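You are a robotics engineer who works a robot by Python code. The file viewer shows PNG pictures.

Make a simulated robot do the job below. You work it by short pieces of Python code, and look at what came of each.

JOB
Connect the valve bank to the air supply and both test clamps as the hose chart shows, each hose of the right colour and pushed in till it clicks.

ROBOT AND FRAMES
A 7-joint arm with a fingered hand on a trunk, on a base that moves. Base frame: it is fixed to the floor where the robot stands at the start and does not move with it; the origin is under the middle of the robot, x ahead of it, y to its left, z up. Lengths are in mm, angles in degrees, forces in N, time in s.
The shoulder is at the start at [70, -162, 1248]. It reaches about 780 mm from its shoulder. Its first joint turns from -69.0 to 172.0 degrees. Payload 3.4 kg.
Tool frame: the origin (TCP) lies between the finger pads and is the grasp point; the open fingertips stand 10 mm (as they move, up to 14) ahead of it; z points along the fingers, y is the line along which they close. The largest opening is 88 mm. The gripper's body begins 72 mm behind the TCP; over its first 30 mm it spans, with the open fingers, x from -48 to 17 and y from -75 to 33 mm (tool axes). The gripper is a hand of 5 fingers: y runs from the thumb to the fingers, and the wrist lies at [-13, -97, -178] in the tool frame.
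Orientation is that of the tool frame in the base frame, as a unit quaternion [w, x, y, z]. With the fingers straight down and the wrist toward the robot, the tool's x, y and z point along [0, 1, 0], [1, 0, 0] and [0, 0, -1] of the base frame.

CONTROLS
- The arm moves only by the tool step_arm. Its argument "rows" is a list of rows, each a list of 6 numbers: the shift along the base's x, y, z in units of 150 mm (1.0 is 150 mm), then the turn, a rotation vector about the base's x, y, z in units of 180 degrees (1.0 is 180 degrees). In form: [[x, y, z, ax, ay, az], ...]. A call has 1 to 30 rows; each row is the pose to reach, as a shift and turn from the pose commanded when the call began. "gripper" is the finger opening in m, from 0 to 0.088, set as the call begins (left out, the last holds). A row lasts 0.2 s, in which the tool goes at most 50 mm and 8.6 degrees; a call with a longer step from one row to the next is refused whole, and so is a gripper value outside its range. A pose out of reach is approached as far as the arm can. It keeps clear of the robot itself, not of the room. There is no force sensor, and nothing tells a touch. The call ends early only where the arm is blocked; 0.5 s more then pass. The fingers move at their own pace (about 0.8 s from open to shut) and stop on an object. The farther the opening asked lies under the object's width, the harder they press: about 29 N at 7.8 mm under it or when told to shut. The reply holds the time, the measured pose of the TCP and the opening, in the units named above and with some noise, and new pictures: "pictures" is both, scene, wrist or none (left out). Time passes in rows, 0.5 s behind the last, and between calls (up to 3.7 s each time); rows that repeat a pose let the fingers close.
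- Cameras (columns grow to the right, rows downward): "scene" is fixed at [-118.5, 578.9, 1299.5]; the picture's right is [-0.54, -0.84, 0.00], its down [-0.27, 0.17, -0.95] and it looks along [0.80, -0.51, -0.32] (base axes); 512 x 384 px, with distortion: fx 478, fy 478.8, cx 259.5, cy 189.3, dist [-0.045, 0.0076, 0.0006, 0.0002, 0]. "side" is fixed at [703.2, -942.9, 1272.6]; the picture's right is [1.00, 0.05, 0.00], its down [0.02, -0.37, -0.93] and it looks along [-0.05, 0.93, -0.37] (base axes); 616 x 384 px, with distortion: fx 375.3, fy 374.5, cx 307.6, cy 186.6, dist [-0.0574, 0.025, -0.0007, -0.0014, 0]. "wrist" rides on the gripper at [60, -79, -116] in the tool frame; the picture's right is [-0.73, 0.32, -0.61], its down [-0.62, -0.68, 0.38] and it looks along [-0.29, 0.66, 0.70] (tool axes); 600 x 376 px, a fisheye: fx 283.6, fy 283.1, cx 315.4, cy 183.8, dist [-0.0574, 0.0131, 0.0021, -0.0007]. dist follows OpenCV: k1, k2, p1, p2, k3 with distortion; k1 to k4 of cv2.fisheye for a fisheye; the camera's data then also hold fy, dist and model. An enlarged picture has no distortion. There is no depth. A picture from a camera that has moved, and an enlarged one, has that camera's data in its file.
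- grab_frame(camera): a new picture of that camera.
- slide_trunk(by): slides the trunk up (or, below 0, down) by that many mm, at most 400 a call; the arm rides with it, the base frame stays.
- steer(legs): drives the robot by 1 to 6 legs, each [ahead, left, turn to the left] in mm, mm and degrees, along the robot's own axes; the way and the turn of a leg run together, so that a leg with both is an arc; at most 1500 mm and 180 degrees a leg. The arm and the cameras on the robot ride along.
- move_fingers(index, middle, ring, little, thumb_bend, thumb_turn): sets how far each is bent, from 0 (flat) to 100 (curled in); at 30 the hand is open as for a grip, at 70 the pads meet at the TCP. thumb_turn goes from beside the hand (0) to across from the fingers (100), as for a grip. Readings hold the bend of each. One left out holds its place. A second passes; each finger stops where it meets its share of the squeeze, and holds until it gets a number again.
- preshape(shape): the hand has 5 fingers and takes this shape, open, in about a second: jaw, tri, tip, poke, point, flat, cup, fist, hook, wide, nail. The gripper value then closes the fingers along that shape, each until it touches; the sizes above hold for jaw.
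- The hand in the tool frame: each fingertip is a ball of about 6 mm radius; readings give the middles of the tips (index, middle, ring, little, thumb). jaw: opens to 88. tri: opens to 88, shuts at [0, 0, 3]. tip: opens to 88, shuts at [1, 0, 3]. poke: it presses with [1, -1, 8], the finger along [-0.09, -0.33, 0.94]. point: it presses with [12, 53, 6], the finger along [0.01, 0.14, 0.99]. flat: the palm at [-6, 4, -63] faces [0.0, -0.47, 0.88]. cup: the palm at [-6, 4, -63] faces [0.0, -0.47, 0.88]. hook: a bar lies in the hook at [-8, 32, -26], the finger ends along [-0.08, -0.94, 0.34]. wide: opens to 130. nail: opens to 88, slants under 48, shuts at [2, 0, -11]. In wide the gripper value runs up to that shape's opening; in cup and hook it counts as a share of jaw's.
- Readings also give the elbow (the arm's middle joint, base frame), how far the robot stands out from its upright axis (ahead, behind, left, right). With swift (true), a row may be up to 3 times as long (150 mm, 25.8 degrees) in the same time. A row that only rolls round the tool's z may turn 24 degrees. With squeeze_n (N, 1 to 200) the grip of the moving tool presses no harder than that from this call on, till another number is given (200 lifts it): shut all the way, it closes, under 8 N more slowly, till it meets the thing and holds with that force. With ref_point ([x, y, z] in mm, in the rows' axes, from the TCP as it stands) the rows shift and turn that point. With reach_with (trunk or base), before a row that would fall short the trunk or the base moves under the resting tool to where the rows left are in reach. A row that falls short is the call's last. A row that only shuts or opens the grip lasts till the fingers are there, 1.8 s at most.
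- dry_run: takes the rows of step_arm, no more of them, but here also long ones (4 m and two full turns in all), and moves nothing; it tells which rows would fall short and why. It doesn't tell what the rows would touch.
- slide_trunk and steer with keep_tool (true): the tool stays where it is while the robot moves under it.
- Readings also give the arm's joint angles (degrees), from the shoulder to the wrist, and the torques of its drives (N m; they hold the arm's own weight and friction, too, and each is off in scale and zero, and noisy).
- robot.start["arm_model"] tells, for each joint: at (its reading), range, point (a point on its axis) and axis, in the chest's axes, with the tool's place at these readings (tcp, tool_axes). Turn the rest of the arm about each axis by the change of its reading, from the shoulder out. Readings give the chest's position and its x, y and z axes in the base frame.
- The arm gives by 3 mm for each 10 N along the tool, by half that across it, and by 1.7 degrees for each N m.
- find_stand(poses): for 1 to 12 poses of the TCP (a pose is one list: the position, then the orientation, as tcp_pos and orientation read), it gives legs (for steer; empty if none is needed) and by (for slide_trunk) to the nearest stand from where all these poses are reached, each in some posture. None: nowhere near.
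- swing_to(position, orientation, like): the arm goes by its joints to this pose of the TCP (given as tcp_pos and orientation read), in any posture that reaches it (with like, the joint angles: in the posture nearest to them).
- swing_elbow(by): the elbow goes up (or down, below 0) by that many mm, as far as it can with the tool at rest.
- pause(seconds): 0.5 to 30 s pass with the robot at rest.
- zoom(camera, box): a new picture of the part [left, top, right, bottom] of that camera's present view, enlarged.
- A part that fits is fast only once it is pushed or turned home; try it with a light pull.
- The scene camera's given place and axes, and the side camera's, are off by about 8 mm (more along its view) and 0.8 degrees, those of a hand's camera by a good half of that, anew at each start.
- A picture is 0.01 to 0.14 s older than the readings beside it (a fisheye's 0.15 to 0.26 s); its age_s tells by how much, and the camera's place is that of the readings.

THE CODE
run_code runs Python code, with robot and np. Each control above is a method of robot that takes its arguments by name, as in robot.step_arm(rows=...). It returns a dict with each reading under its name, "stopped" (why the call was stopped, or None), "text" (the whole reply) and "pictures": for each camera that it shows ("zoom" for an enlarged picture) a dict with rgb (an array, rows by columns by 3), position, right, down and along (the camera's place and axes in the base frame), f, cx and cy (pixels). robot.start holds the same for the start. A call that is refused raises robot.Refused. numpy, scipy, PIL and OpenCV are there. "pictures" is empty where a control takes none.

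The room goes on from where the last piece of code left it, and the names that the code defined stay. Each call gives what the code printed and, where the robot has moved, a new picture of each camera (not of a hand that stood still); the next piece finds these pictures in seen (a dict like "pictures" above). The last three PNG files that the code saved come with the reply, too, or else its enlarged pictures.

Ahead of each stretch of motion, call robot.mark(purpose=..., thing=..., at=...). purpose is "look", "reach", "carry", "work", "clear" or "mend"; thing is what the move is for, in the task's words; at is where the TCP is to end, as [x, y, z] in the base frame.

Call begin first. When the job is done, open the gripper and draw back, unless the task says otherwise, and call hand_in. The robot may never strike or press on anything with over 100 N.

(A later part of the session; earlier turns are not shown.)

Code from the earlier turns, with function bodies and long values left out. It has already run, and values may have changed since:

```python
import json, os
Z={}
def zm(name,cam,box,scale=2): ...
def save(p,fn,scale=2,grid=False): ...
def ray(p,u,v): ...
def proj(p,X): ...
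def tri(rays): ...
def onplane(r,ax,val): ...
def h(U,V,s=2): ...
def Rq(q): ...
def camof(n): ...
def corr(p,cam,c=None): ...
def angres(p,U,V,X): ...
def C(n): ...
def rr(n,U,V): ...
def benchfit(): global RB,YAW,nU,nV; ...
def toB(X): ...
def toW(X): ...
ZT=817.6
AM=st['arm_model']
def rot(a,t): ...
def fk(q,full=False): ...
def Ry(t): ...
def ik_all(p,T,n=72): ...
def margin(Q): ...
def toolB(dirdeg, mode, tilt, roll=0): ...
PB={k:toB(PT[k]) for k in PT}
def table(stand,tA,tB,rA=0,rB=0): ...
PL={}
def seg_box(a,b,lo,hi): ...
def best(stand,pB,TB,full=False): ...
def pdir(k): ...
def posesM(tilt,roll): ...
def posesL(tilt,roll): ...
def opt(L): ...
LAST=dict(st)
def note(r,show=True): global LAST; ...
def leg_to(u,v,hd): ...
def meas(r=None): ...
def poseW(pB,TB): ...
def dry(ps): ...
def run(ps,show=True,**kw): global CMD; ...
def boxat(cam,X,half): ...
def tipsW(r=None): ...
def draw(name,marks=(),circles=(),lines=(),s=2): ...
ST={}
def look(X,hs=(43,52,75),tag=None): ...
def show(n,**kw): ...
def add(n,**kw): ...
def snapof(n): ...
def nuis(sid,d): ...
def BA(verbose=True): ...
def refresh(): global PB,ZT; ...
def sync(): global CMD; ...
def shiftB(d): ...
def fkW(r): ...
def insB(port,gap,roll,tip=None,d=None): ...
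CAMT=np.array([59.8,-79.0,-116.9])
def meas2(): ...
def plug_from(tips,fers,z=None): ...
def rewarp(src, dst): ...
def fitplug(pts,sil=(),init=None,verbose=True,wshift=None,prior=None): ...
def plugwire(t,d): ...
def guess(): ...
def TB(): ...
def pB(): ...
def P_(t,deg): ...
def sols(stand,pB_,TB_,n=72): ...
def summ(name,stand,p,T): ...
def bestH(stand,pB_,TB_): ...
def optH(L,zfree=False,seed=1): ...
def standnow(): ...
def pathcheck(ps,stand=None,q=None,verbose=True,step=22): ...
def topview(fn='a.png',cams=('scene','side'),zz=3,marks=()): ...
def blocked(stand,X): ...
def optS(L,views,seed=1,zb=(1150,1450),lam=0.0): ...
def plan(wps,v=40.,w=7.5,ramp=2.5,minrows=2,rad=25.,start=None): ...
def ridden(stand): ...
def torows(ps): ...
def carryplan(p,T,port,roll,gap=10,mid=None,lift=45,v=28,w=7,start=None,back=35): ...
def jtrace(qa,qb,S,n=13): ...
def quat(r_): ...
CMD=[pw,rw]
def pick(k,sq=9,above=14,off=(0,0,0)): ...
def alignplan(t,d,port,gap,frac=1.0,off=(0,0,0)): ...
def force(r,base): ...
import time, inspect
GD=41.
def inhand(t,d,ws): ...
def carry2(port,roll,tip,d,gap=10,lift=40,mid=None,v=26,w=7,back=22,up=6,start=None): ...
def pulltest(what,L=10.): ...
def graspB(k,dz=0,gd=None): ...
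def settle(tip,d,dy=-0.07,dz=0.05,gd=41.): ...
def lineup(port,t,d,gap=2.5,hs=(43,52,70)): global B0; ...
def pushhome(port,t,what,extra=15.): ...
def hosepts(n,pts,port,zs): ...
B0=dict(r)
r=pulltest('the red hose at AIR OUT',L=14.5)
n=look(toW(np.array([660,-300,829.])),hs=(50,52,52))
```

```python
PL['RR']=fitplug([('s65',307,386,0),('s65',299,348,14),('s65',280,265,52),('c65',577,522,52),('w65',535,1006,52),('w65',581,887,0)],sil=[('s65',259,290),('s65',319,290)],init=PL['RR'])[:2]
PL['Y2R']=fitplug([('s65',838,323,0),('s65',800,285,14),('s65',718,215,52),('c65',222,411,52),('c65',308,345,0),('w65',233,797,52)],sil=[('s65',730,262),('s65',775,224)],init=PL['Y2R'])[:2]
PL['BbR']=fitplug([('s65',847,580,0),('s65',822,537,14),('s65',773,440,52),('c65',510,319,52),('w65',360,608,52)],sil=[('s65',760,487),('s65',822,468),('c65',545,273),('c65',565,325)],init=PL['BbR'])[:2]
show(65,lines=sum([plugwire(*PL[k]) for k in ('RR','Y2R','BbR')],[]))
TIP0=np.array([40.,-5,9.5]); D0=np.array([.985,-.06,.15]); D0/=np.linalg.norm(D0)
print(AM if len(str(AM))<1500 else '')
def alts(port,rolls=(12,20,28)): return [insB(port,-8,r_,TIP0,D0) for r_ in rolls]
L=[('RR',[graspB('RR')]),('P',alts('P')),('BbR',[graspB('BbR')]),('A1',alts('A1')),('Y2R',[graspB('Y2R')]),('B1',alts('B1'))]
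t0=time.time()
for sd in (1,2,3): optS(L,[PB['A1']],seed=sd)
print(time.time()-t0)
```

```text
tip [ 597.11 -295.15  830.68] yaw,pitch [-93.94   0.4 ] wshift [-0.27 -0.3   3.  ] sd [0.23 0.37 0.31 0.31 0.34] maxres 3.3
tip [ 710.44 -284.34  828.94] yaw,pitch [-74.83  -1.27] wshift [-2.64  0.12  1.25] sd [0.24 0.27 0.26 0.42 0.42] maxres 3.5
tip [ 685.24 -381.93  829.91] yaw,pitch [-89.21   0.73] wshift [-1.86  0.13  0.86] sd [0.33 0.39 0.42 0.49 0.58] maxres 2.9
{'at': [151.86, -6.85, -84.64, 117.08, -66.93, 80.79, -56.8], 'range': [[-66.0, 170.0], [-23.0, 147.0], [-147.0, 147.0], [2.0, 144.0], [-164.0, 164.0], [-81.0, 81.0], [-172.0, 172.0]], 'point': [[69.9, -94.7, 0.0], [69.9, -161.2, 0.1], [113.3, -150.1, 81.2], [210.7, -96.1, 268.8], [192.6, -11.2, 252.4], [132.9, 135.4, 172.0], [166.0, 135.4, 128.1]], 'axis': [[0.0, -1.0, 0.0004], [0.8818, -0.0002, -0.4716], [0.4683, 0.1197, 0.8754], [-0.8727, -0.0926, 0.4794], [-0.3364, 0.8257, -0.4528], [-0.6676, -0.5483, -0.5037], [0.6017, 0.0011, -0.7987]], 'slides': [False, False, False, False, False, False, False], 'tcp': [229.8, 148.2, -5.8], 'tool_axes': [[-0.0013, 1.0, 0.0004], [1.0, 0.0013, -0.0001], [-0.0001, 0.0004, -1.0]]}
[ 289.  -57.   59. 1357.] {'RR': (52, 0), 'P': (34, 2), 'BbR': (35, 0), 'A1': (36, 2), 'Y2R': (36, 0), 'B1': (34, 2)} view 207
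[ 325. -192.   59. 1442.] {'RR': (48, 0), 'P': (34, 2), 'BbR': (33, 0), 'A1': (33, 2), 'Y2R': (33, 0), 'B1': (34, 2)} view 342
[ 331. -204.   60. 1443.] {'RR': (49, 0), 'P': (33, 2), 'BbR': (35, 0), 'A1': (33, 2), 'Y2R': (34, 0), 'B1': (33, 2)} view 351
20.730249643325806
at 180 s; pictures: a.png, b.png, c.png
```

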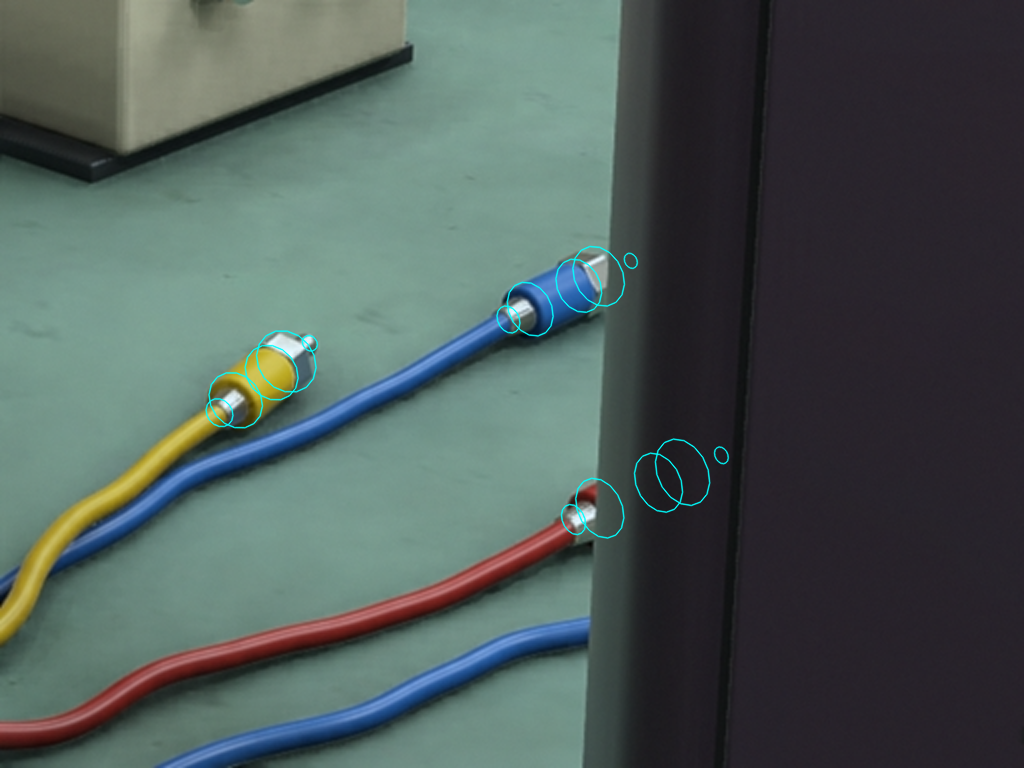

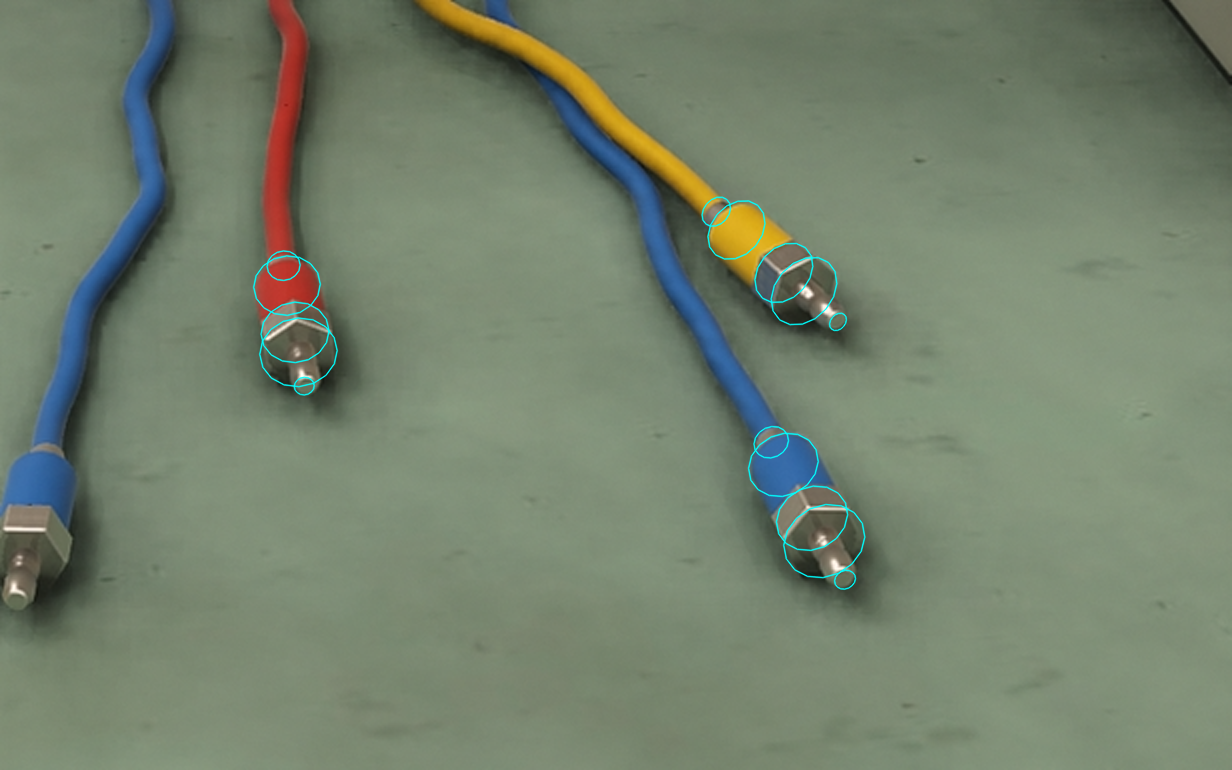

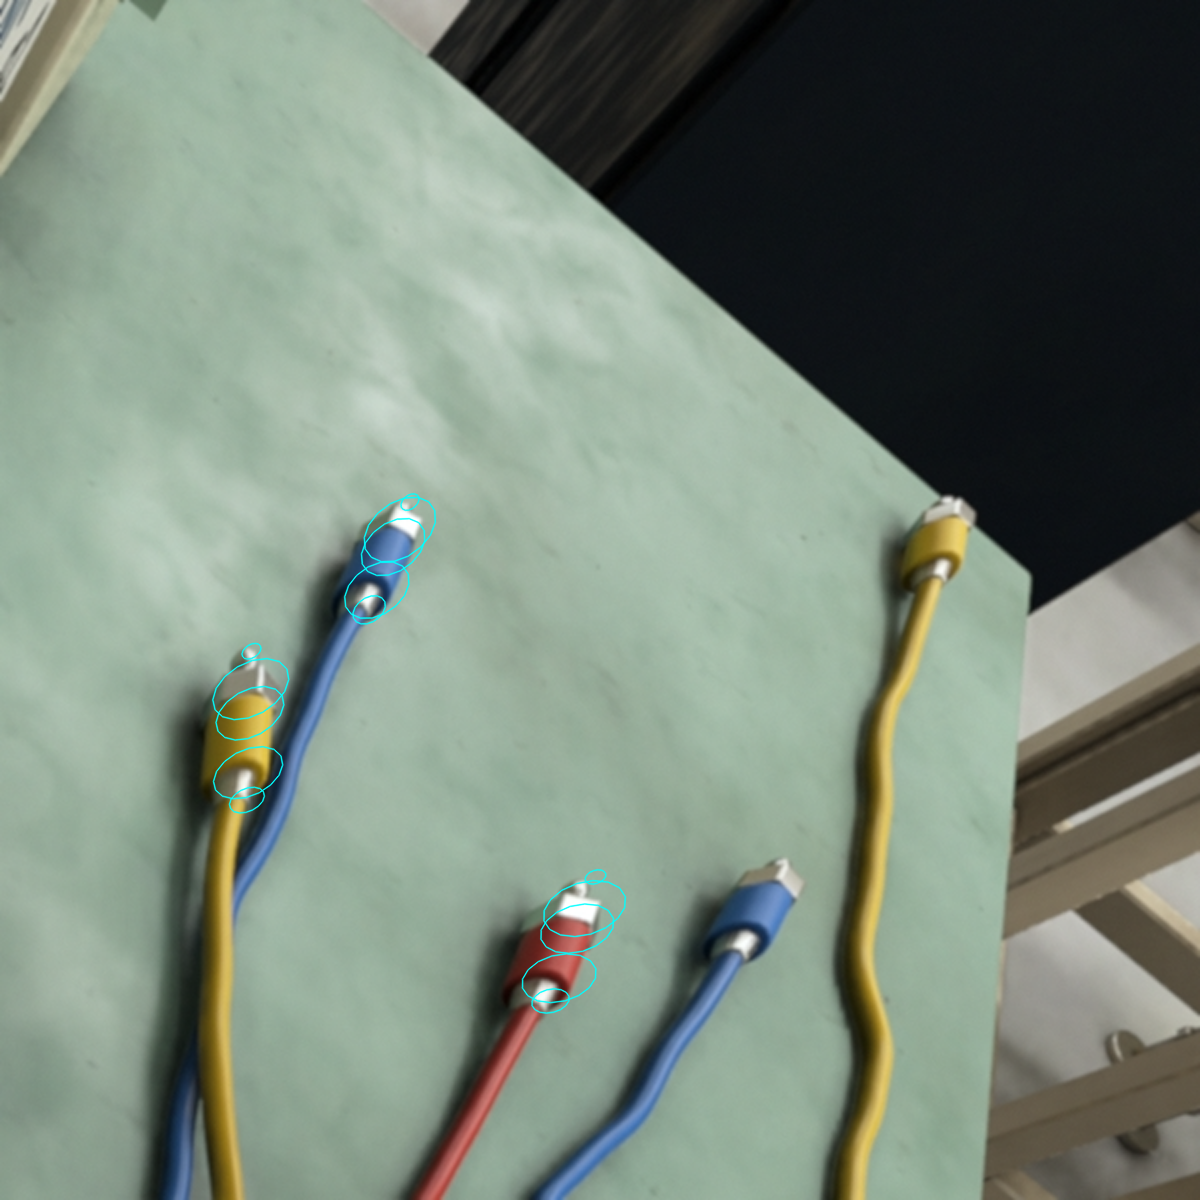

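```python
PL['RR']=fitplug([('s65',307,386,0),('s65',299,348,14),('s65',280,265,52),('c65',577,522,52)],sil=[('s65',259,290),('s65',319,290)],init=PL['RR'])[:2]
print(PL['BaR'],PL['Y1R'])
L2=L+[('BaR',[graspB('BaR')]),('C2C',alts('C2C')),('Y1R',[graspB('Y1R')]),('C2O',alts('C2O',(5,12,18)))]
t0=time.time()
for sd in (1,2,3): optS(L2,[PB['A1']],seed=sd)
print(time.time()-t0)
```

```text
tip [ 597.74 -295.27  831.11] yaw,pitch [-92.8    0.95] wshift [0. 0. 0.] sd [0.3  0.42 0.42 0.45 0.56] maxres 3.9
(array([ 533.35, -361.59,  828.65]), array([-0.19, -0.98, -0.01])) (array([ 489.27, -605.87,  828.61]), array([ 0.01, -1.  , -0.  ]))
[ 303. -205.   59. 1416.] {'RR': (45, 0), 'P': (32, 2), 'BbR': (37, 0), 'A1': (31, 2), 'Y2R': (30, 0), 'B1': (33, 2), 'BaR': (55, 0), 'C2C': (31, 0), 'Y1R': (37, 0), 'C2O': (35, 0)} view 344
[ 307. -181.   57. 1418.] {'RR': (45, 0), 'P': (32, 2), 'BbR': (37, 0), 'A1': (31, 2), 'Y2R': (31, 0), 'B1': (34, 2), 'BaR': (57, 0), 'C2C': (30, 0), 'Y1R': (31, 0), 'C2O': (34, 0)} view 323
[ 316. -161.   53. 1411.] {'RR': (44, 0), 'P': (29, 2), 'BbR': (37, 0), 'A1': (31, 2), 'Y2R': (31, 0), 'B1': (31, 2), 'BaR': (55, 0), 'C2C': (30, 2), 'Y1R': (32, 0), 'C2O': (31, 0)} view 297
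35.73777961730957
at 180 s; pictures: none, as the robot has not moved
```

```python
t,d=PL['RR']; PL['RR']=(np.array([597.7,-294.2,829.6]),d*[1,1,0]/np.linalg.norm(d[:2]))
SM=(303.,-195.,58.,1416.); s0=standnow(); print(s0)
def ridepose(p,T,s0,s1):
    Rz=rot(np.array([0,0,1.]),np.radians(s1[2]-s0[2])); return Rz@(np.array(p)-[s0[0],s0[1],s0[3]])+[s1[0],s1[1],s1[3]],Rz@T
pg,Tg=graspB('RR'); p0_,T0_=pB(),TB()
for pe,de,ro in (((640,50,940),-30,15),((640,50,940),-45,15),((620,20,930),-45,25),((650,0,930),-55,25),((660,40,930),-20,20)):
    Te=toolB(de,'A',10,ro)
    ps=[shiftB([2.5,0,0])]*2+plan([poseW(p0_+[-8,-12,32],toolB(0,'A',14,22)),poseW(pe,Te)],v=30,w=7.5)
    val,out=pathcheck(ps,verbose=0)
    p1,T1=ridepose(pe,Te,s0,SM)
    ps2=plan([poseW(pg+[0,0,60],Tg),poseW(pg,Tg)],v=40,w=7.5,start=list(poseW(p1,T1)))
    val2,out2=pathcheck(ps2,stand=SM,q=out[-1][0],verbose=0)
    print(pe,de,ro,len(ps),round(val,1),np.round(out[-1][0]),np.round(p1),len(ps2),round(val2,1),np.round(out2[-1][0]))
print(leg_to(*SM[:3]))
```

```text
(np.float64(139.56232485929772), np.float64(184.5847433561827), np.float64(21.49039648611599), np.float64(1145.2))
(640, 50, 940) -30 15 10 -1.1 [ 130.   49. -148.  112.  -79.   82.   13.] [ 785.   -5. 1211.] 18 1.5 [  23.   61. -100.   83.  -66.   35.   55.]
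(640, 50, 940) -45 15 12 -1.7 [ 128.   48. -147.  108.  -73.   83.   23.] [ 785.   -5. 1211.] 16 2.3 [  23.   61. -100.   83.  -66.   35.   55.]
(620, 20, 930) -45 25 12 -2.4 [ 131.   66. -144.  120.  -87.   83.   28.] [ 787.  -41. 1201.] 16 2.6 [  23.   61. -100.   83.  -66.   35.   55.]
(650, 0, 930) -55 25 13 -1.8 [ 130.   65. -145.  110.  -83.   83.   28.] [ 823.  -40. 1201.] 15 2.7 [  23.   61. -100.   83.  -66.   35.   55.]
(660, 40, 930) -20 20 10 1.2 [ 128.   57. -145.  112.  -88.   80.    2.] [ 807.   -2. 1201.] 19 2.1 [  23.   61. -100.   83.  -66.   35.   55.]
[-117.99410957687248, -406.3248497902664, 36.50960351388401]
at 180 s; pictures: none, as the robot has not moved
```

```python
def keepcheck(p,T,stands,q):
    # tool fixed in the bench frame while the stand changes: express as poses for a fixed stand
    ref=stands[0]; ps=[]
    for s in stands:
        p1,T1=ridepose(p,T,s,ref); ps.append(poseW(p1,T1))
    return pathcheck(ps,stand=ref,q=q,verbose=0)
def arcstands(s0,s1,n=14):
    th=np.radians(s1[2]-s0[2]); out=[]
    d=np.array(s1[:2])-s0[:2]
    for f in np.linspace(0,1,n):
        if abs(th)<1e-3: e=d*f
        else:
            k=np.sin(th*f/2)/np.sin(th/2); a=th*(f-1)/2; e=k*np.array([[np.cos(a),-np.sin(a)],[np.sin(a),np.cos(a)]])@d
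        out.append((s0[0]+e[0],s0[1]+e[1],s0[2]+np.degrees(th)*f,s1[3]))
    return out
pe=np.array([728.,35,912]); Te=toolB(-8,'A',12,22)
ps=[shiftB([2.5,0,0])]*2+plan([poseW(p0_+[-8,-12,30],toolB(0,'A',14,22)),poseW(pe,Te)],v=26,w=7.5,ramp=1.5)
val,out=pathcheck(ps); dry(ps)
sts=[(s0[0],s0[1],s0[2],z) for z in np.linspace(s0[3],SM[3],10)]+arcstands(s0,SM)
val,out=keepcheck(pe,Te,sts,LAST['joint angles']); print(val)
for s,(q_,m_,e_) in zip(sts,out): print(np.round(s),np.round(q_),round(m_))
ps2=plan([poseW(pg+[8,30,60],toolB(pdir('RR')+10,'A',8,2)),poseW(pg+[0,0,30],Tg),poseW(pg,Tg)],v=34,w=7.5,start=list(poseW(pe,Te)))
val2,out2=pathcheck(ps2,stand=SM,q=out[-1][0],verbose=2)
```

```text
path margin 6.5
dry 7 every row is in reach
fingertips at the last pose, as now bent (base frame): [[712.0, 192.0, 910.0], [698.0, 190.0, 904.0], [673.0, 177.0, 958.0], [662.0, 176.0, 960.0], [700.0, 205.0, 912.0]]
13.788396376929617
[ 140.  185.   21. 1145.] [ 118.   57. -138.   97.  -94.   75.  -17.] 12
[ 140.  185.   21. 1175.] [ 112.   57. -136.   96.  -97.   72.  -16.] 13
[ 140.  185.   21. 1205.] [ 106.   56. -134.   94.  -99.   69.  -14.] 14
[ 140.  185.   21. 1235.] [ 100.   55. -131.   92. -102.   67.  -13.] 14
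[ 140.  185.   21. 1266.] [  93.   54. -129.   89. -104.   64.  -13.] 17
[ 140.  185.   21. 1296.] [  87.   53. -126.   85. -106.   62.  -12.] 19
[ 140.  185.   21. 1326.] [  81.   51. -124.   81. -108.   59.  -12.] 22
[ 140.  185.   21. 1356.] [  76.   48. -122.   75. -109.   57.  -13.] 24
[ 140.  185.   21. 1386.] [  70.   45. -120.   69. -109.   54.  -14.] 27
[ 140.  185.   21. 1416.] [  65.   42. -118.   61. -108.   51.  -17.] 29
[ 140.  185.   21. 1416.] [  65.   42. -118.   61. -108.   51.  -17.] 29
[ 143.  152.   24. 1416.] [  65.   42. -118.   64. -110.   52.  -11.] 29
[ 148.  121.   27. 1416.] [  65.   43. -118.   67. -111.   54.   -6.] 27
[ 155.   89.   30. 1416.] [  65.   43. -117.   69. -112.   55.   -2.] 26
[ 163.   58.   33. 1416.] [  67.   42. -122.   72. -110.   55.    4.] 25
[ 173.   27.   36. 1416.] [  67.   42. -122.   74. -110.   56.    9.] 25
[ 185.   -3.   38. 1416.] [  67.   42. -122.   75. -111.   57.   13.] 24
[ 197.  -33.   41. 1416.] [  67.   41. -121.   77. -111.   59.   17.] 22
[ 212.  -62.   44. 1416.] [  69.   39. -126.   78. -108.   57.   22.] 21
[ 227.  -90.   47. 1416.] [  69.   39. -125.   79. -108.   58.   26.] 22
[ 244. -118.   50. 1416.] [  69.   38. -125.   80. -108.   59.   30.] 22
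[ 263. -145.   52. 1416.] [  68.   37. -124.   81. -107.   60.   34.] 21
[ 282. -170.   55. 1416.] [  68.   36. -123.   81. -107.   61.   37.] 20
[ 303. -195.   58. 1416.] [  70.   34. -127.   81. -104.   59.   41.] 20
path margin 22.3
1 [  70.   34. -127.   82. -103.   59.   42.] 26 [ 739.  -94. 1309.]
2 [  68.   37. -124.   84. -104.   61.   45.] 24 [ 743. -109. 1302.]
3 [  68.   39. -125.   87. -101.   60.   51.] 23 [ 748. -120. 1304.]
4 [  67.   41. -126.   90.  -98.   58.   55.] 21 [ 752. -132. 1305.]
5 [  64.   45. -122.   92.  -98.   59.   59.] 22 [ 756. -155. 1298.]
6 [  63.   48. -123.   94.  -96.   56.   64.] 24 [ 760. -170. 1300.]
7 [  58.   52. -119.   96.  -96.   55.   67.] 26 [ 761. -196. 1294.]
8 [  57.   55. -120.   98.  -93.   52.   69.] 27 [ 763. -213. 1295.]
9 [  50.   59. -113.   99.  -93.   51.   71.] 30 [ 760. -242. 1291.]
10 [  47.   62. -114.  100.  -89.   47.   73.] 33 [ 759. -260. 1293.]
11 [  37.   66. -105.  100.  -88.   46.   73.] 35 [ 752. -290. 1290.]
12 [  31.   67. -103.   98.  -82.   40.   69.] 41 [ 746. -306. 1288.]
13 [  25.   65. -100.   91.  -72.   36.   61.] 45 [ 737. -313. 1274.]
14 [  23.   62. -100.   85.  -67.   35.   56.] 46 [ 730. -306. 1258.]
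15 [  23.   61. -100.   83.  -66.   35.   55.] 46 [ 728. -304. 1253.]
at 180 s; pictures: scene, wrist, side
```

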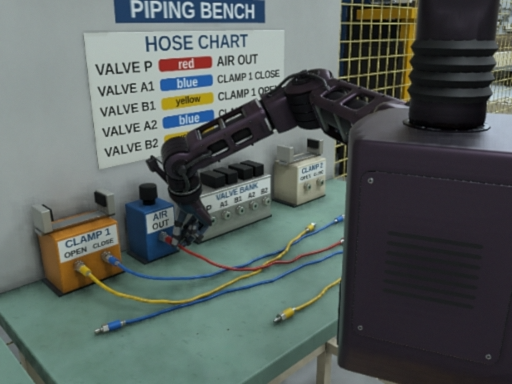

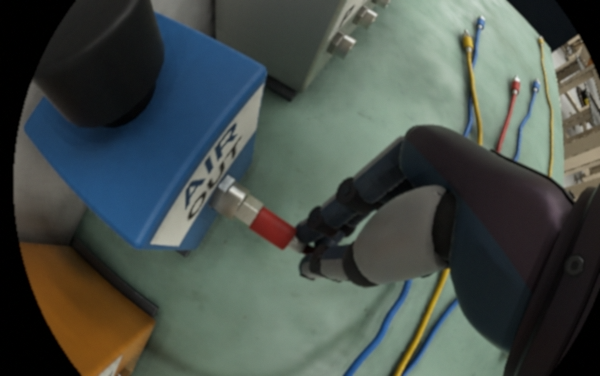

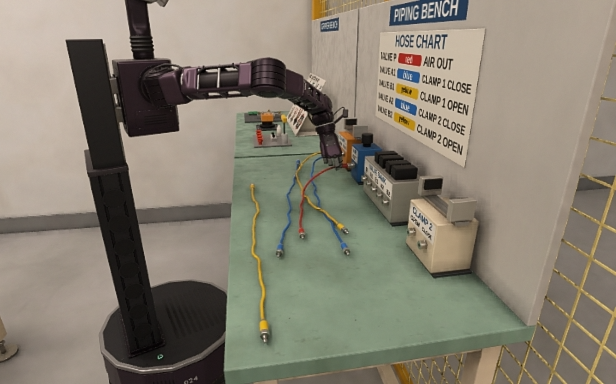

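```python
pe=np.array([728.,35,918])
ps=[shiftB([2.5,0,0])]*2+plan([poseW(p0_+[-8,-12,30],toolB(0,'A',14,22)),poseW(pe,Te)],v=26,w=7.5,ramp=1.5)
robot.mark(purpose='clear',thing='red hose at AIR OUT',at=[float(x) for x in toW(pe)])
r=run(ps,gripper=0.028)
robot.mark(purpose='reach',thing='red hose plug for VALVE P',at=[float(x) for x in toW(pg)])
r=note(robot.slide_trunk(by=float(SM[3]-standnow()[3]),keep_tool=True)); print(r['text'][:200],standnow())
if not r['stopped']:
    r=note(robot.steer(legs=[leg_to(*SM[:3])],keep_tool=True)); print(r['text'],standnow())
```

```text
t 181.4 stopped None tcpB [727.95  34.31 919.  ] w 29.2 q [113.5, 60.0, -128.8, 97.4, -96.6, 80.1, -18.6]
  err pos [-0.05 -0.69  1.  ] rot [ 0.11 -0.17  0.06]
t 186.0 stopped None tcpB [727.    33.29 919.2 ] w 29.2 q [70.9, 40.2, -130.1, 62.3, -101.5, 45.6, -14.9]
time_s: 186.0
tcp_pos: [702.2, 191.2, 919.2]
orientation: [-0.195, 0.976, 0.02, 0.095]
width: 29.2
shape: tri
bend: [57.0, 57.0, 95.0, 96.0, 57.0, 100.0]
fingertips: [[6.4, 19.5, 3.1], [-7.2, 20.1, 3. (np.float64(139.5636249555232), np.float64(185.50669688524468), np.float64(21.49039648611599), np.float64(1417.2))
t 195.1 stopped None tcpB [731.54  30.23 918.2 ] w 29.2 q [70.1, 35.0, -125.6, 83.6, -105.4, 61.1, 42.4]
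time_s: 195.1
tcp_pos: [707.3, 189.2, 918.2]
orientation: [-0.195, 0.976, 0.02, 0.096]
width: 29.2
shape: tri
bend: [57.0, 57.0, 95.0, 96.0, 57.0, 100.0]
fingertips: [[6.4, 19.5, 3.1], [-7.2, 20.1, 3.1], [-21.3, -5.1, -46.3], [-31.8, -6.2, -51.9], [0.4, -20.4, 1.8]]
joint angles: [70.1, 35.0, -125.6, 83.6, -105.4, 61.1, 42.4]
joint torques: [11.81, 1.52, 3.87, 0.49, 0.03, 0.14, 0.0]
elbow: [747.1, 64.0, 1309.8]
trunk travel left (down, up): [-903.0, 37.0]
robot x, y, heading: [338.2, -126.9, 70.4]
stands out: [477.0, 261.0, 261.0, 400.0]
chest position: [343.9, -125.6, 1416.0]
chest axes: [[0.3334, 0.9428, -0.0011], [-0.9428, 0.3334, 0.0019], [0.0022, 0.0003, 1.0]] (np.float64(308.1858595696606), np.float64(-197.64626472895813), np.float64(57.790396486115995), np.float64(1416.0))
at 195 s; pictures: scene, wrist, side
```

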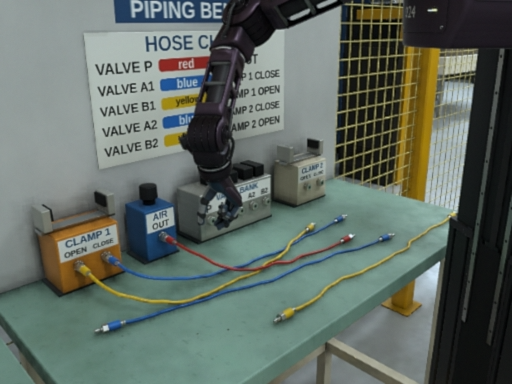

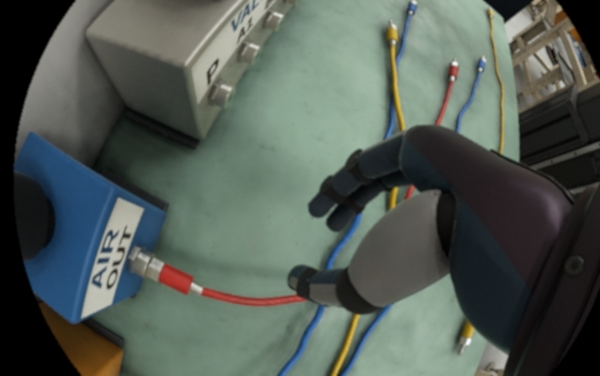

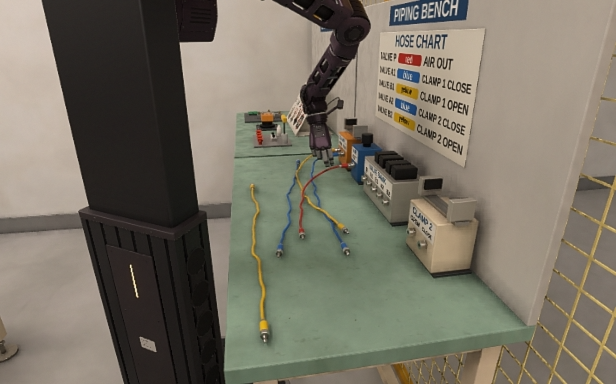

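```python
def sync2():
    global CMD
    p,q=meas2(); acc=[]
    for k in range(4):
        off=np.array([0.25*k,0.25*k,0.25*k])
        tx=robot.dry_run(rows=[[float(x) for x in off/150]+[0,0,0]])['text']
        tw=np.array(json.loads(tx[tx.index('[['):tx.index(']]')+2])); acc.append((tw-q.apply(np.array(LAST['fingertips']))).mean(0)-off)
    pc=np.mean(acc,0); print('cmd-meas',toB(pc-p)); CMD=[pc,q]
sync2()
n=look(toW(np.array([630,-300,829.])),hs=(43,52,52)); show(n,lines=sum([plugwire(*PL[k]) for k in ('RR','Y2R','BbR','BaR')],[])); print(n)
```

```text
cmd-meas [-0.27  0.65 -0.03]
66
at 195 s; pictures: scene, wrist, side, a.png, b.png, c.png
```

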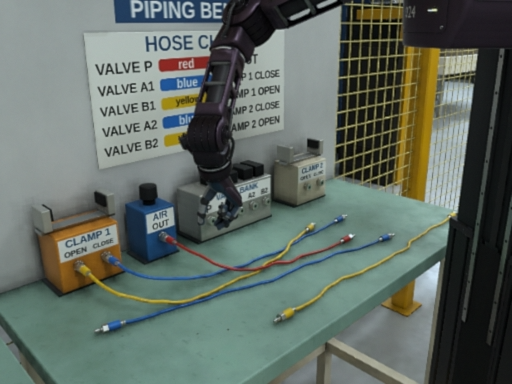

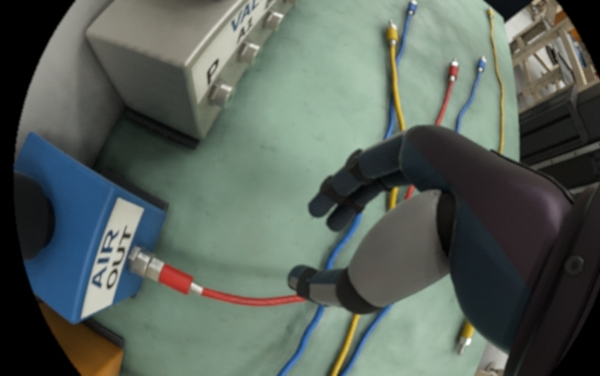

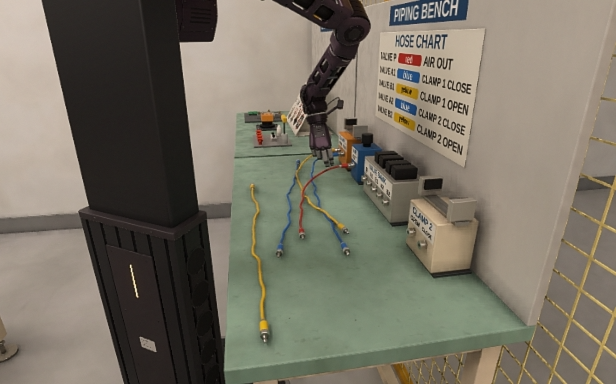

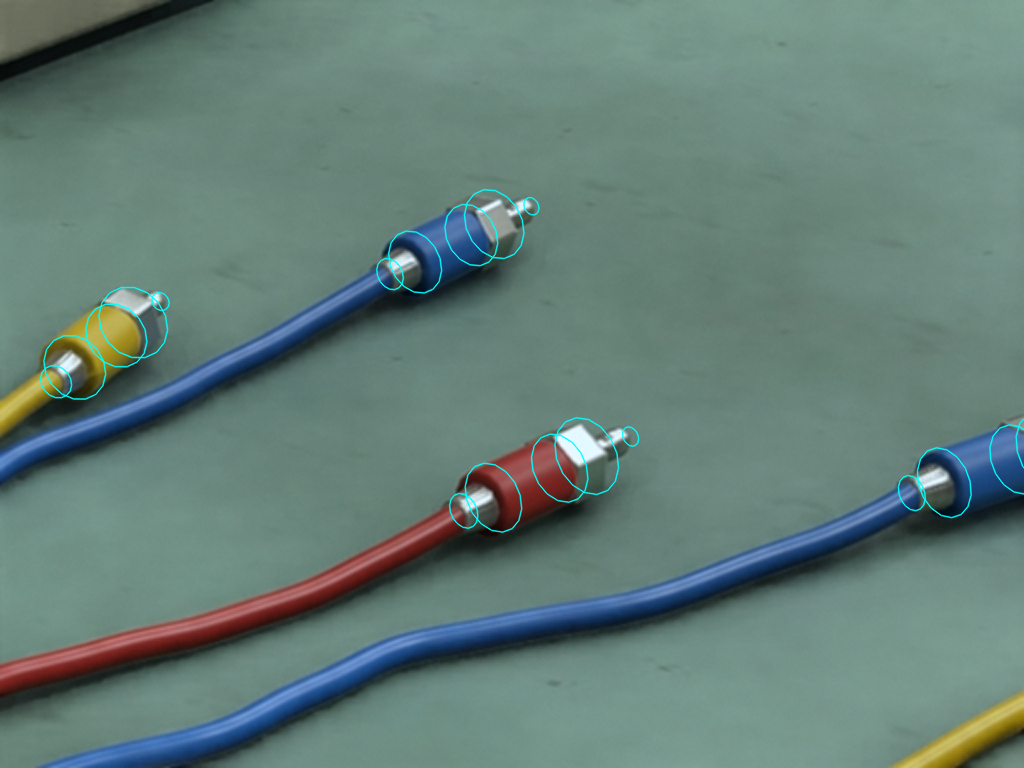

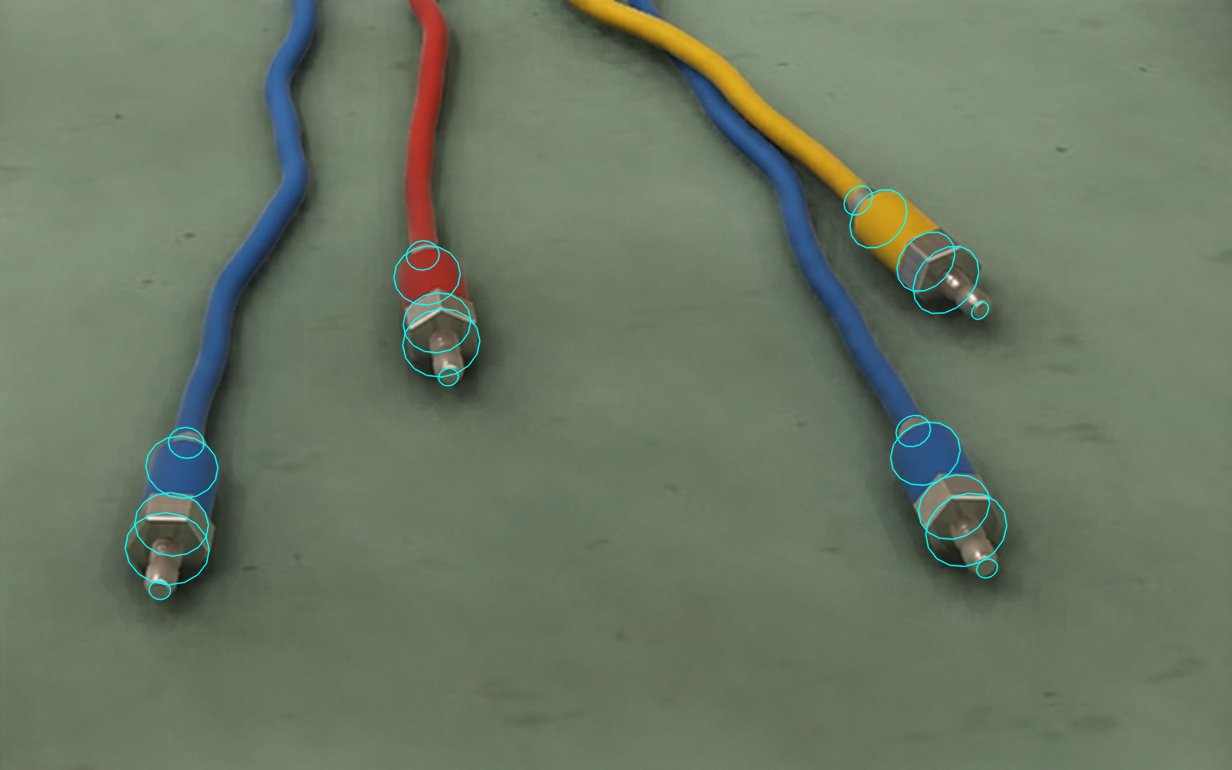

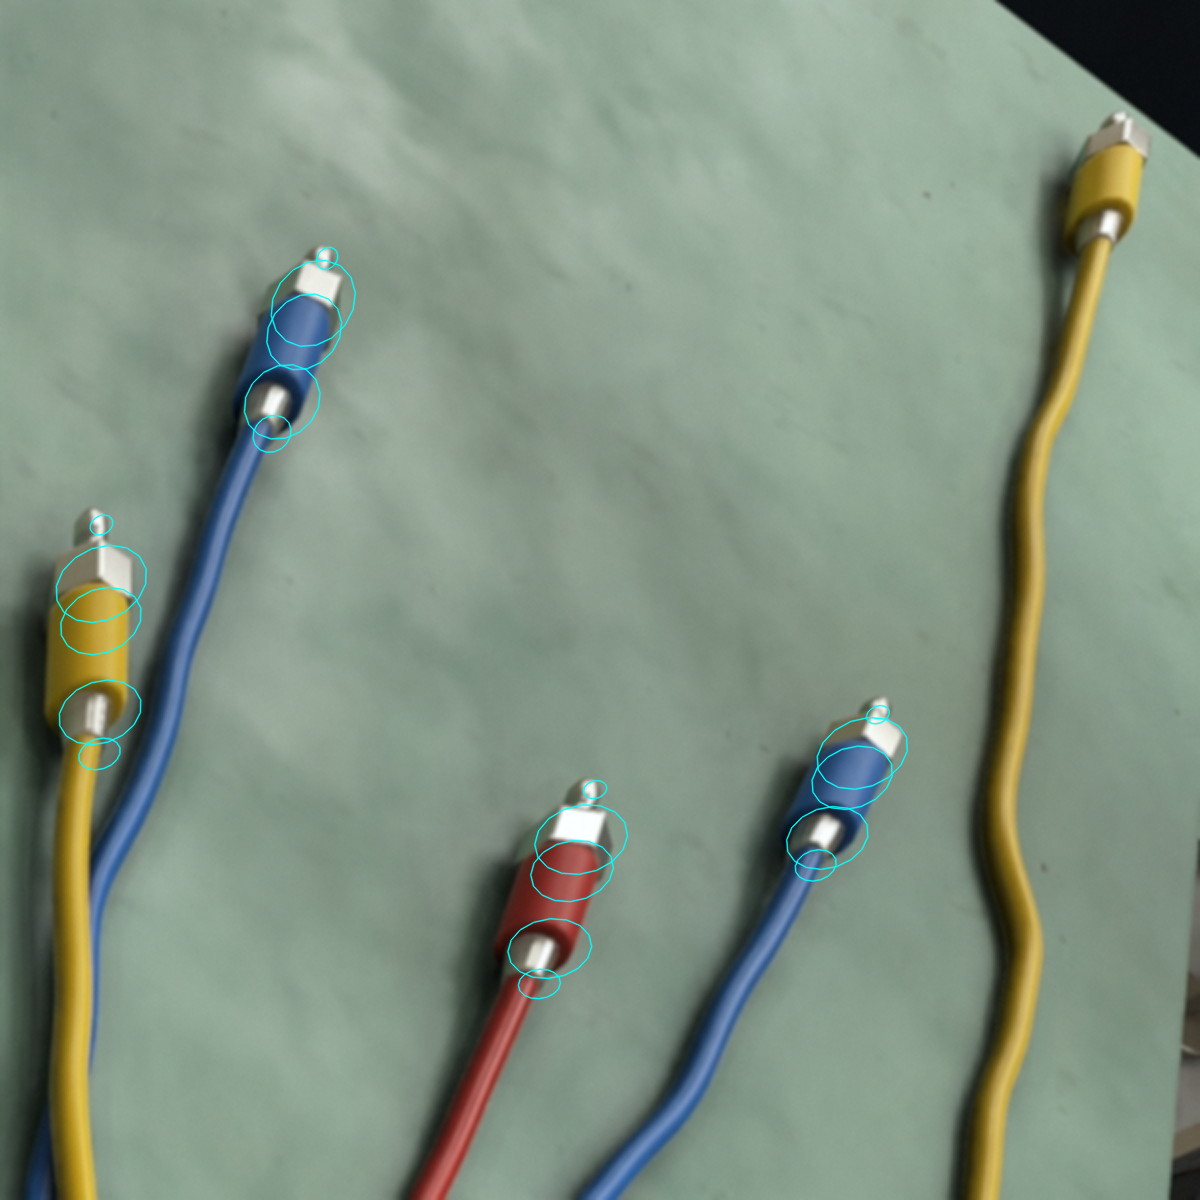

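```python
TILT=7.
def graspB(k,dz=0,gd=None):
    t,d=PL[k]; gd=gd or GD
    pit=np.degrees(np.arcsin(d[2])); pit=pit if abs(pit)>2.5 else 0.
    T=toolB(pdir(k),'A',TILT+pit); p=t-gd*d
    p[2]=max(ZT+9.7,p[2]+0.3 if pit else 0)+dz
    return p+1.0*T[:,1],T
pg,Tg=graspB('RR')
ps=plan([poseW(pg+[10,35,62],toolB(pdir('RR')+10,'A',8,2)),poseW(pg+[0,0,32],Tg),poseW(pg,Tg)],v=32,w=7.5,ramp=3.2); ps+=ps[-1:]*2
midP=[([695,-215,892],toolB(-48,'A',8,10)),([738,-110,892],toolB(-10,'A',8,22))]
ps2,pI,TI=carry2('P',26,TIP0,D0,start=(pg,Tg),lift=50,mid=midP,back=22,up=8)
al=ps+ps2; print(len(ps),len(ps2)); d_=dry(al[1::2][:30]); pathcheck(al)
if 'every row is in reach' in d_['text']:
    robot.mark(purpose='reach',thing='red hose plug for VALVE P',at=[float(x) for x in toW(pg)])
    r=run(ps); print(r['fingertips'])
    n=look(meas()[0]+toW(np.array([0,-8,-3.])),hs=(43,52,64)); show(n,lines=plugwire(*PL['RR'])); print(n)
```

```text
18 22
dry 20 every row is in reach
fingertips at the last pose, as now bent (base frame): [[767.0, 104.0, 867.0], [753.0, 103.0, 866.0], [733.0, 103.0, 919.0], [722.0, 100.0, 924.0], [754.0, 140.0, 886.0]]
path margin 24.1
t 199.3 stopped None tcpB [ 598.54 -254.2   831.  ] w 29.2 q [29.8, 59.7, -111.4, 83.6, -59.5, 30.2, 51.4]
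  err pos [-0.16 -1.    0.46] rot [-0.23  0.08  0.26]
[[6.4, 19.5, 3.1], [-7.2, 20.1, 3.1], [-21.3, -5.1, -46.3], [-31.8, -6.2, -51.9], [0.4, -20.4, 1.8]]
67
at 199 s; pictures: scene, wrist, side, a.png, b.png, c.png
```

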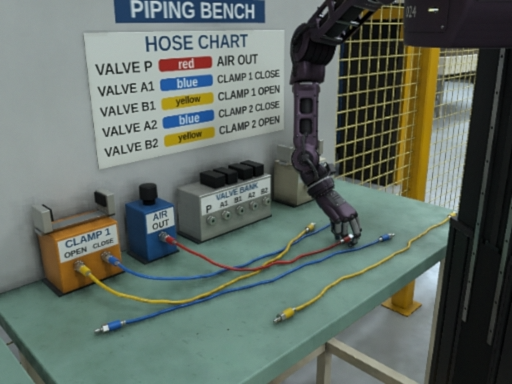

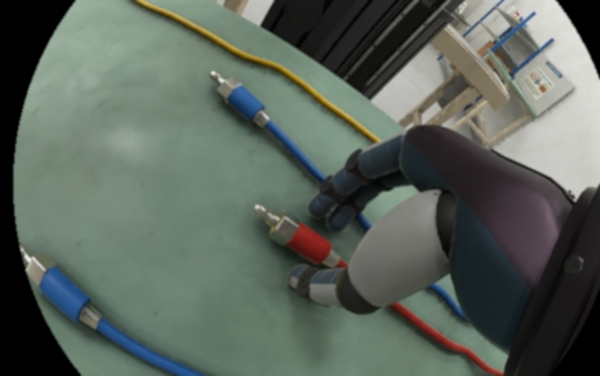

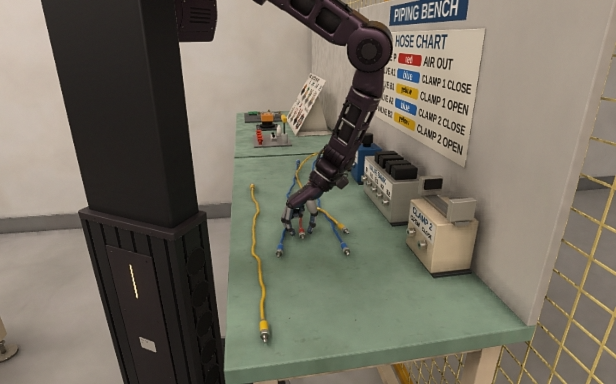

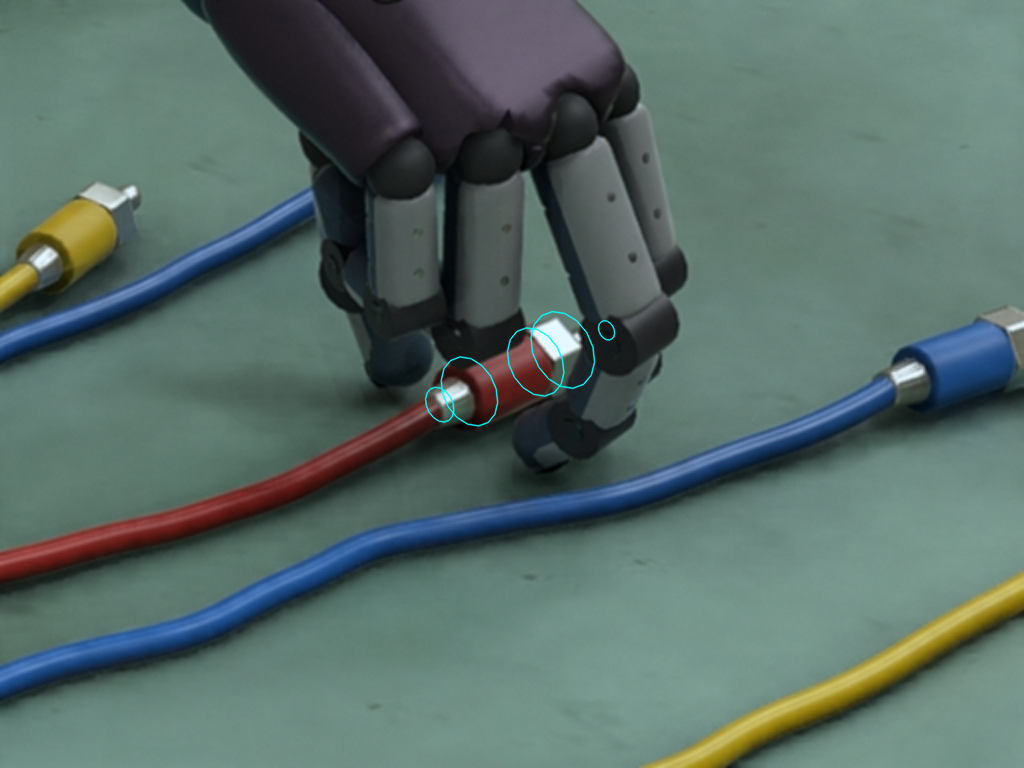

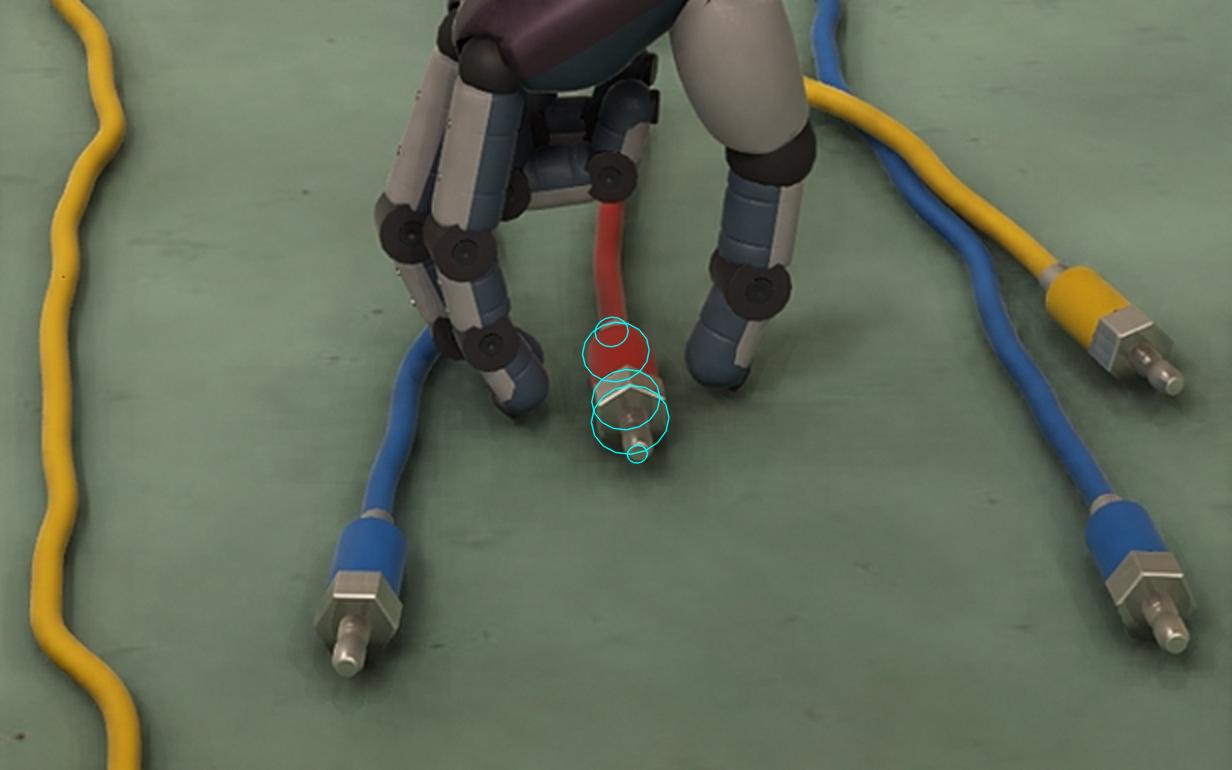

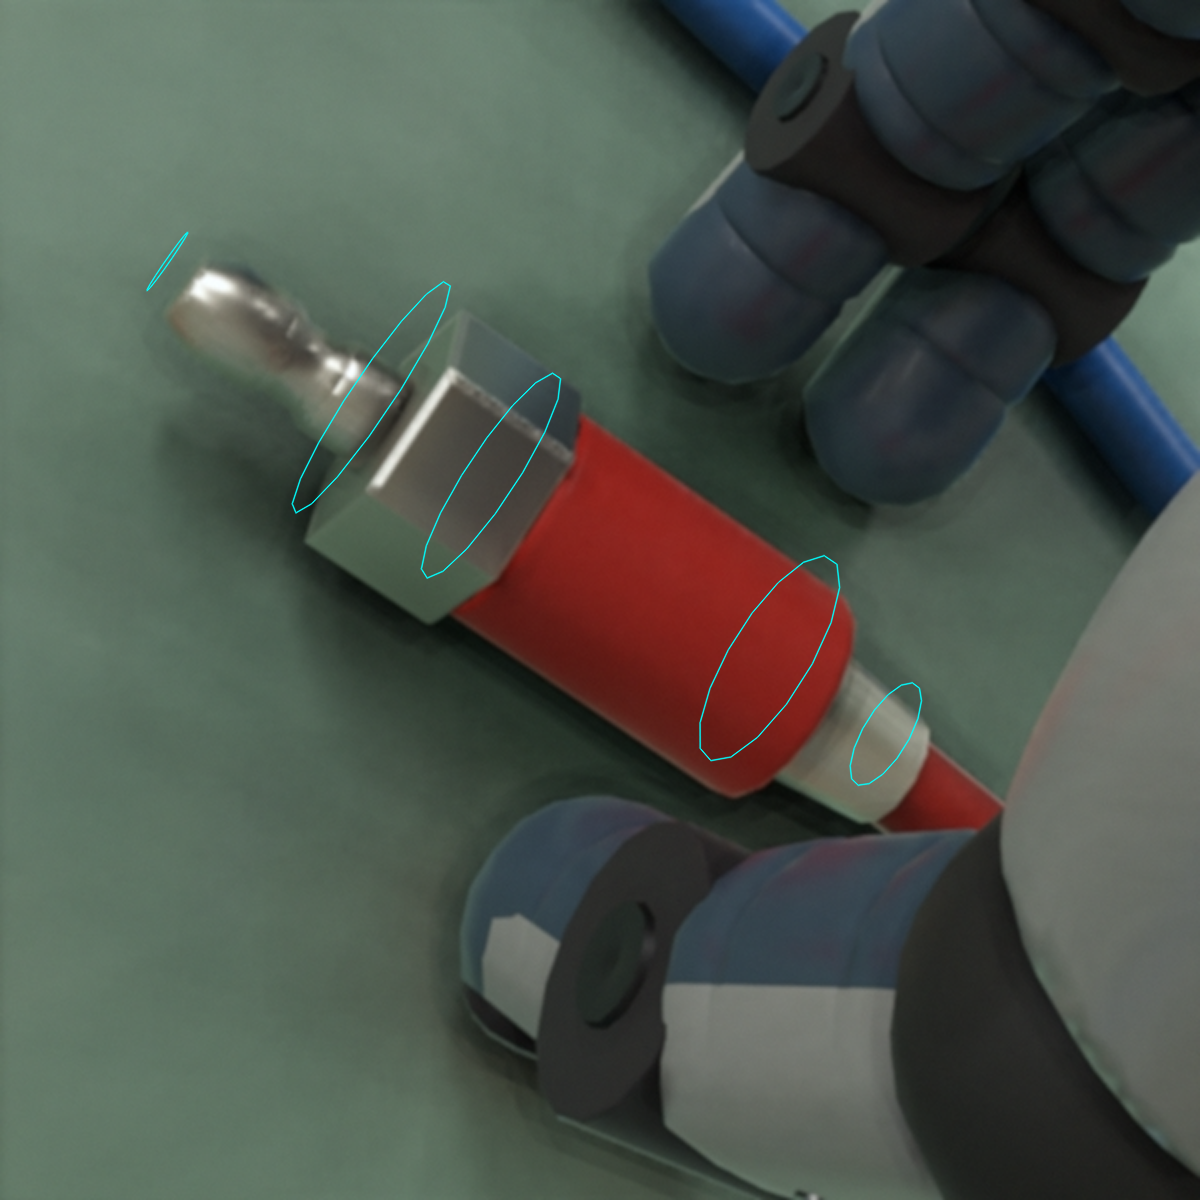

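```python
def graspfit(k,n,tip,hexf,fer,sil):
    t0,d0=PL[k]; w=f'w{n}'
    pts=[(w,*tip,0),(w,*hexf,14)]+([(w,*fer,52)] if fer else [])
    for cam in 'cs':
        for s in (0,52):
            u=(proj(C(f'{cam}{n}'),toW(t0-s*d0))[0]+.5)*2-.5; pts.append((f'{cam}{n}',u[0],u[1],s))
    t,d,ws=fitplug(pts,sil=[(w,*x) for x in sil],init=PL[k])
    tip_,d_=inhand(t,d,ws); s=tip_[0]/d_[0]; print('GD',round(s,1),'axis at TCP',tip_-s*d_,'dir',d_); return s,tip_-s*d_
graspfit('RR',67,(185,292),(385,425),(900,770),[(620,440),(820,577),(480,630),(700,780)])
_l=LAST
for k,n_,a in (('BbL',47,((12,165),(235,312),(782,672),[(480,325),(700,472),(350,532),(580,683)])),('RL',54,((162,202),(365,332),(868,660),[(600,343),(800,480),(470,532),(680,672)]))):
    t0,d0=PL[k]; w=f'w{n_}'; pts=[(w,*a[0],0),(w,*a[1],14),(w,*a[2],52)]
    for cam in 'cs':
        for s in (0,52):
            u=(proj(C(f'{cam}{n_}'),toW(t0-s*d0))[0]+.5)*2-.5; pts.append((f'{cam}{n_}',u[0],u[1],s))
    t,d,ws=fitplug(pts,sil=[(w,*x) for x in a[3]],init=PL[k]); q=Rq(ST[n_]['orientation']); p=np.array(Z[w]['position'])-q.apply(CAMT); T_=(RB.inv()*q).as_matrix()
    tip_=T_.T@(t-toB(p)-ws); d_=T_.T@d; s=tip_[0]/d_[0]; print(k,round(s,1),tip_-s*d_)
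```

```text
tip [ 597.55 -294.11  829.66] yaw,pitch [-93.17   0.17] wshift [-1.14 -1.64  0.33] sd [0.24 0.3  0.26 0.29 0.37] maxres 1.4
GD 37.3 axis at TCP [ 0.   -2.48  2.29] dir [0.99 0.01 0.12]
tip [765.16 213.82 830.3 ] yaw,pitch [86.42  0.36] wshift [-1.45  1.3   0.33] sd [0.28 0.25 0.28 0.36 0.42] maxres 2.0
BbL 40.4 [0.   1.19 2.91]
tip [603.67 126.2  826.76] yaw,pitch [93.57 -6.35] wshift [-1.73 -0.6   1.65] sd [0.26 0.27 0.28 0.34 0.42] maxres 1.8
RL 41.7 [0.  3.9 3.8]
at 199 s; pictures: none, as the robot has not moved
```

```python
d=PL['RR'][1]
r=run([shiftB(-2.2*d+[0.4,0,0.6]),shiftB(-4.1*d+[0.8,0,0.2]),shiftB(-4.1*d+[0.8,0,0])])
r=run([shiftB([0,0,0])],gripper=0.0,squeeze_n=9); print(r['fingertips'])
n=look(meas()[0]+toW(np.array([0,-8,-3.])),hs=(43,52,64)); show(n); print(n)
```

```text
t 200.0 stopped None tcpB [ 601.05 -249.43  830.3 ] w 29.2 q [30.3, 59.3, -111.4, 83.3, -59.6, 30.7, 51.9]
  err pos [ 1.34 -0.32 -0.24] rot [-0.23  0.08  0.26]
t 201.3 stopped None tcpB [ 600.68 -249.24  830.3 ] w 9.1 q [30.3, 59.3, -111.4, 83.3, -59.6, 30.7, 51.9]
  err pos [ 0.97 -0.14 -0.24] rot [-0.14  0.15  0.26]
[[6.8, 8.7, 3.1], [-7.0, 6.5, 2.4], [-21.3, -5.1, -46.3], [-31.8, -6.2, -51.9], [-0.4, -16.2, 2.5]]
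68
at 202 s; pictures: scene, wrist, side, a.png, b.png, c.png
```

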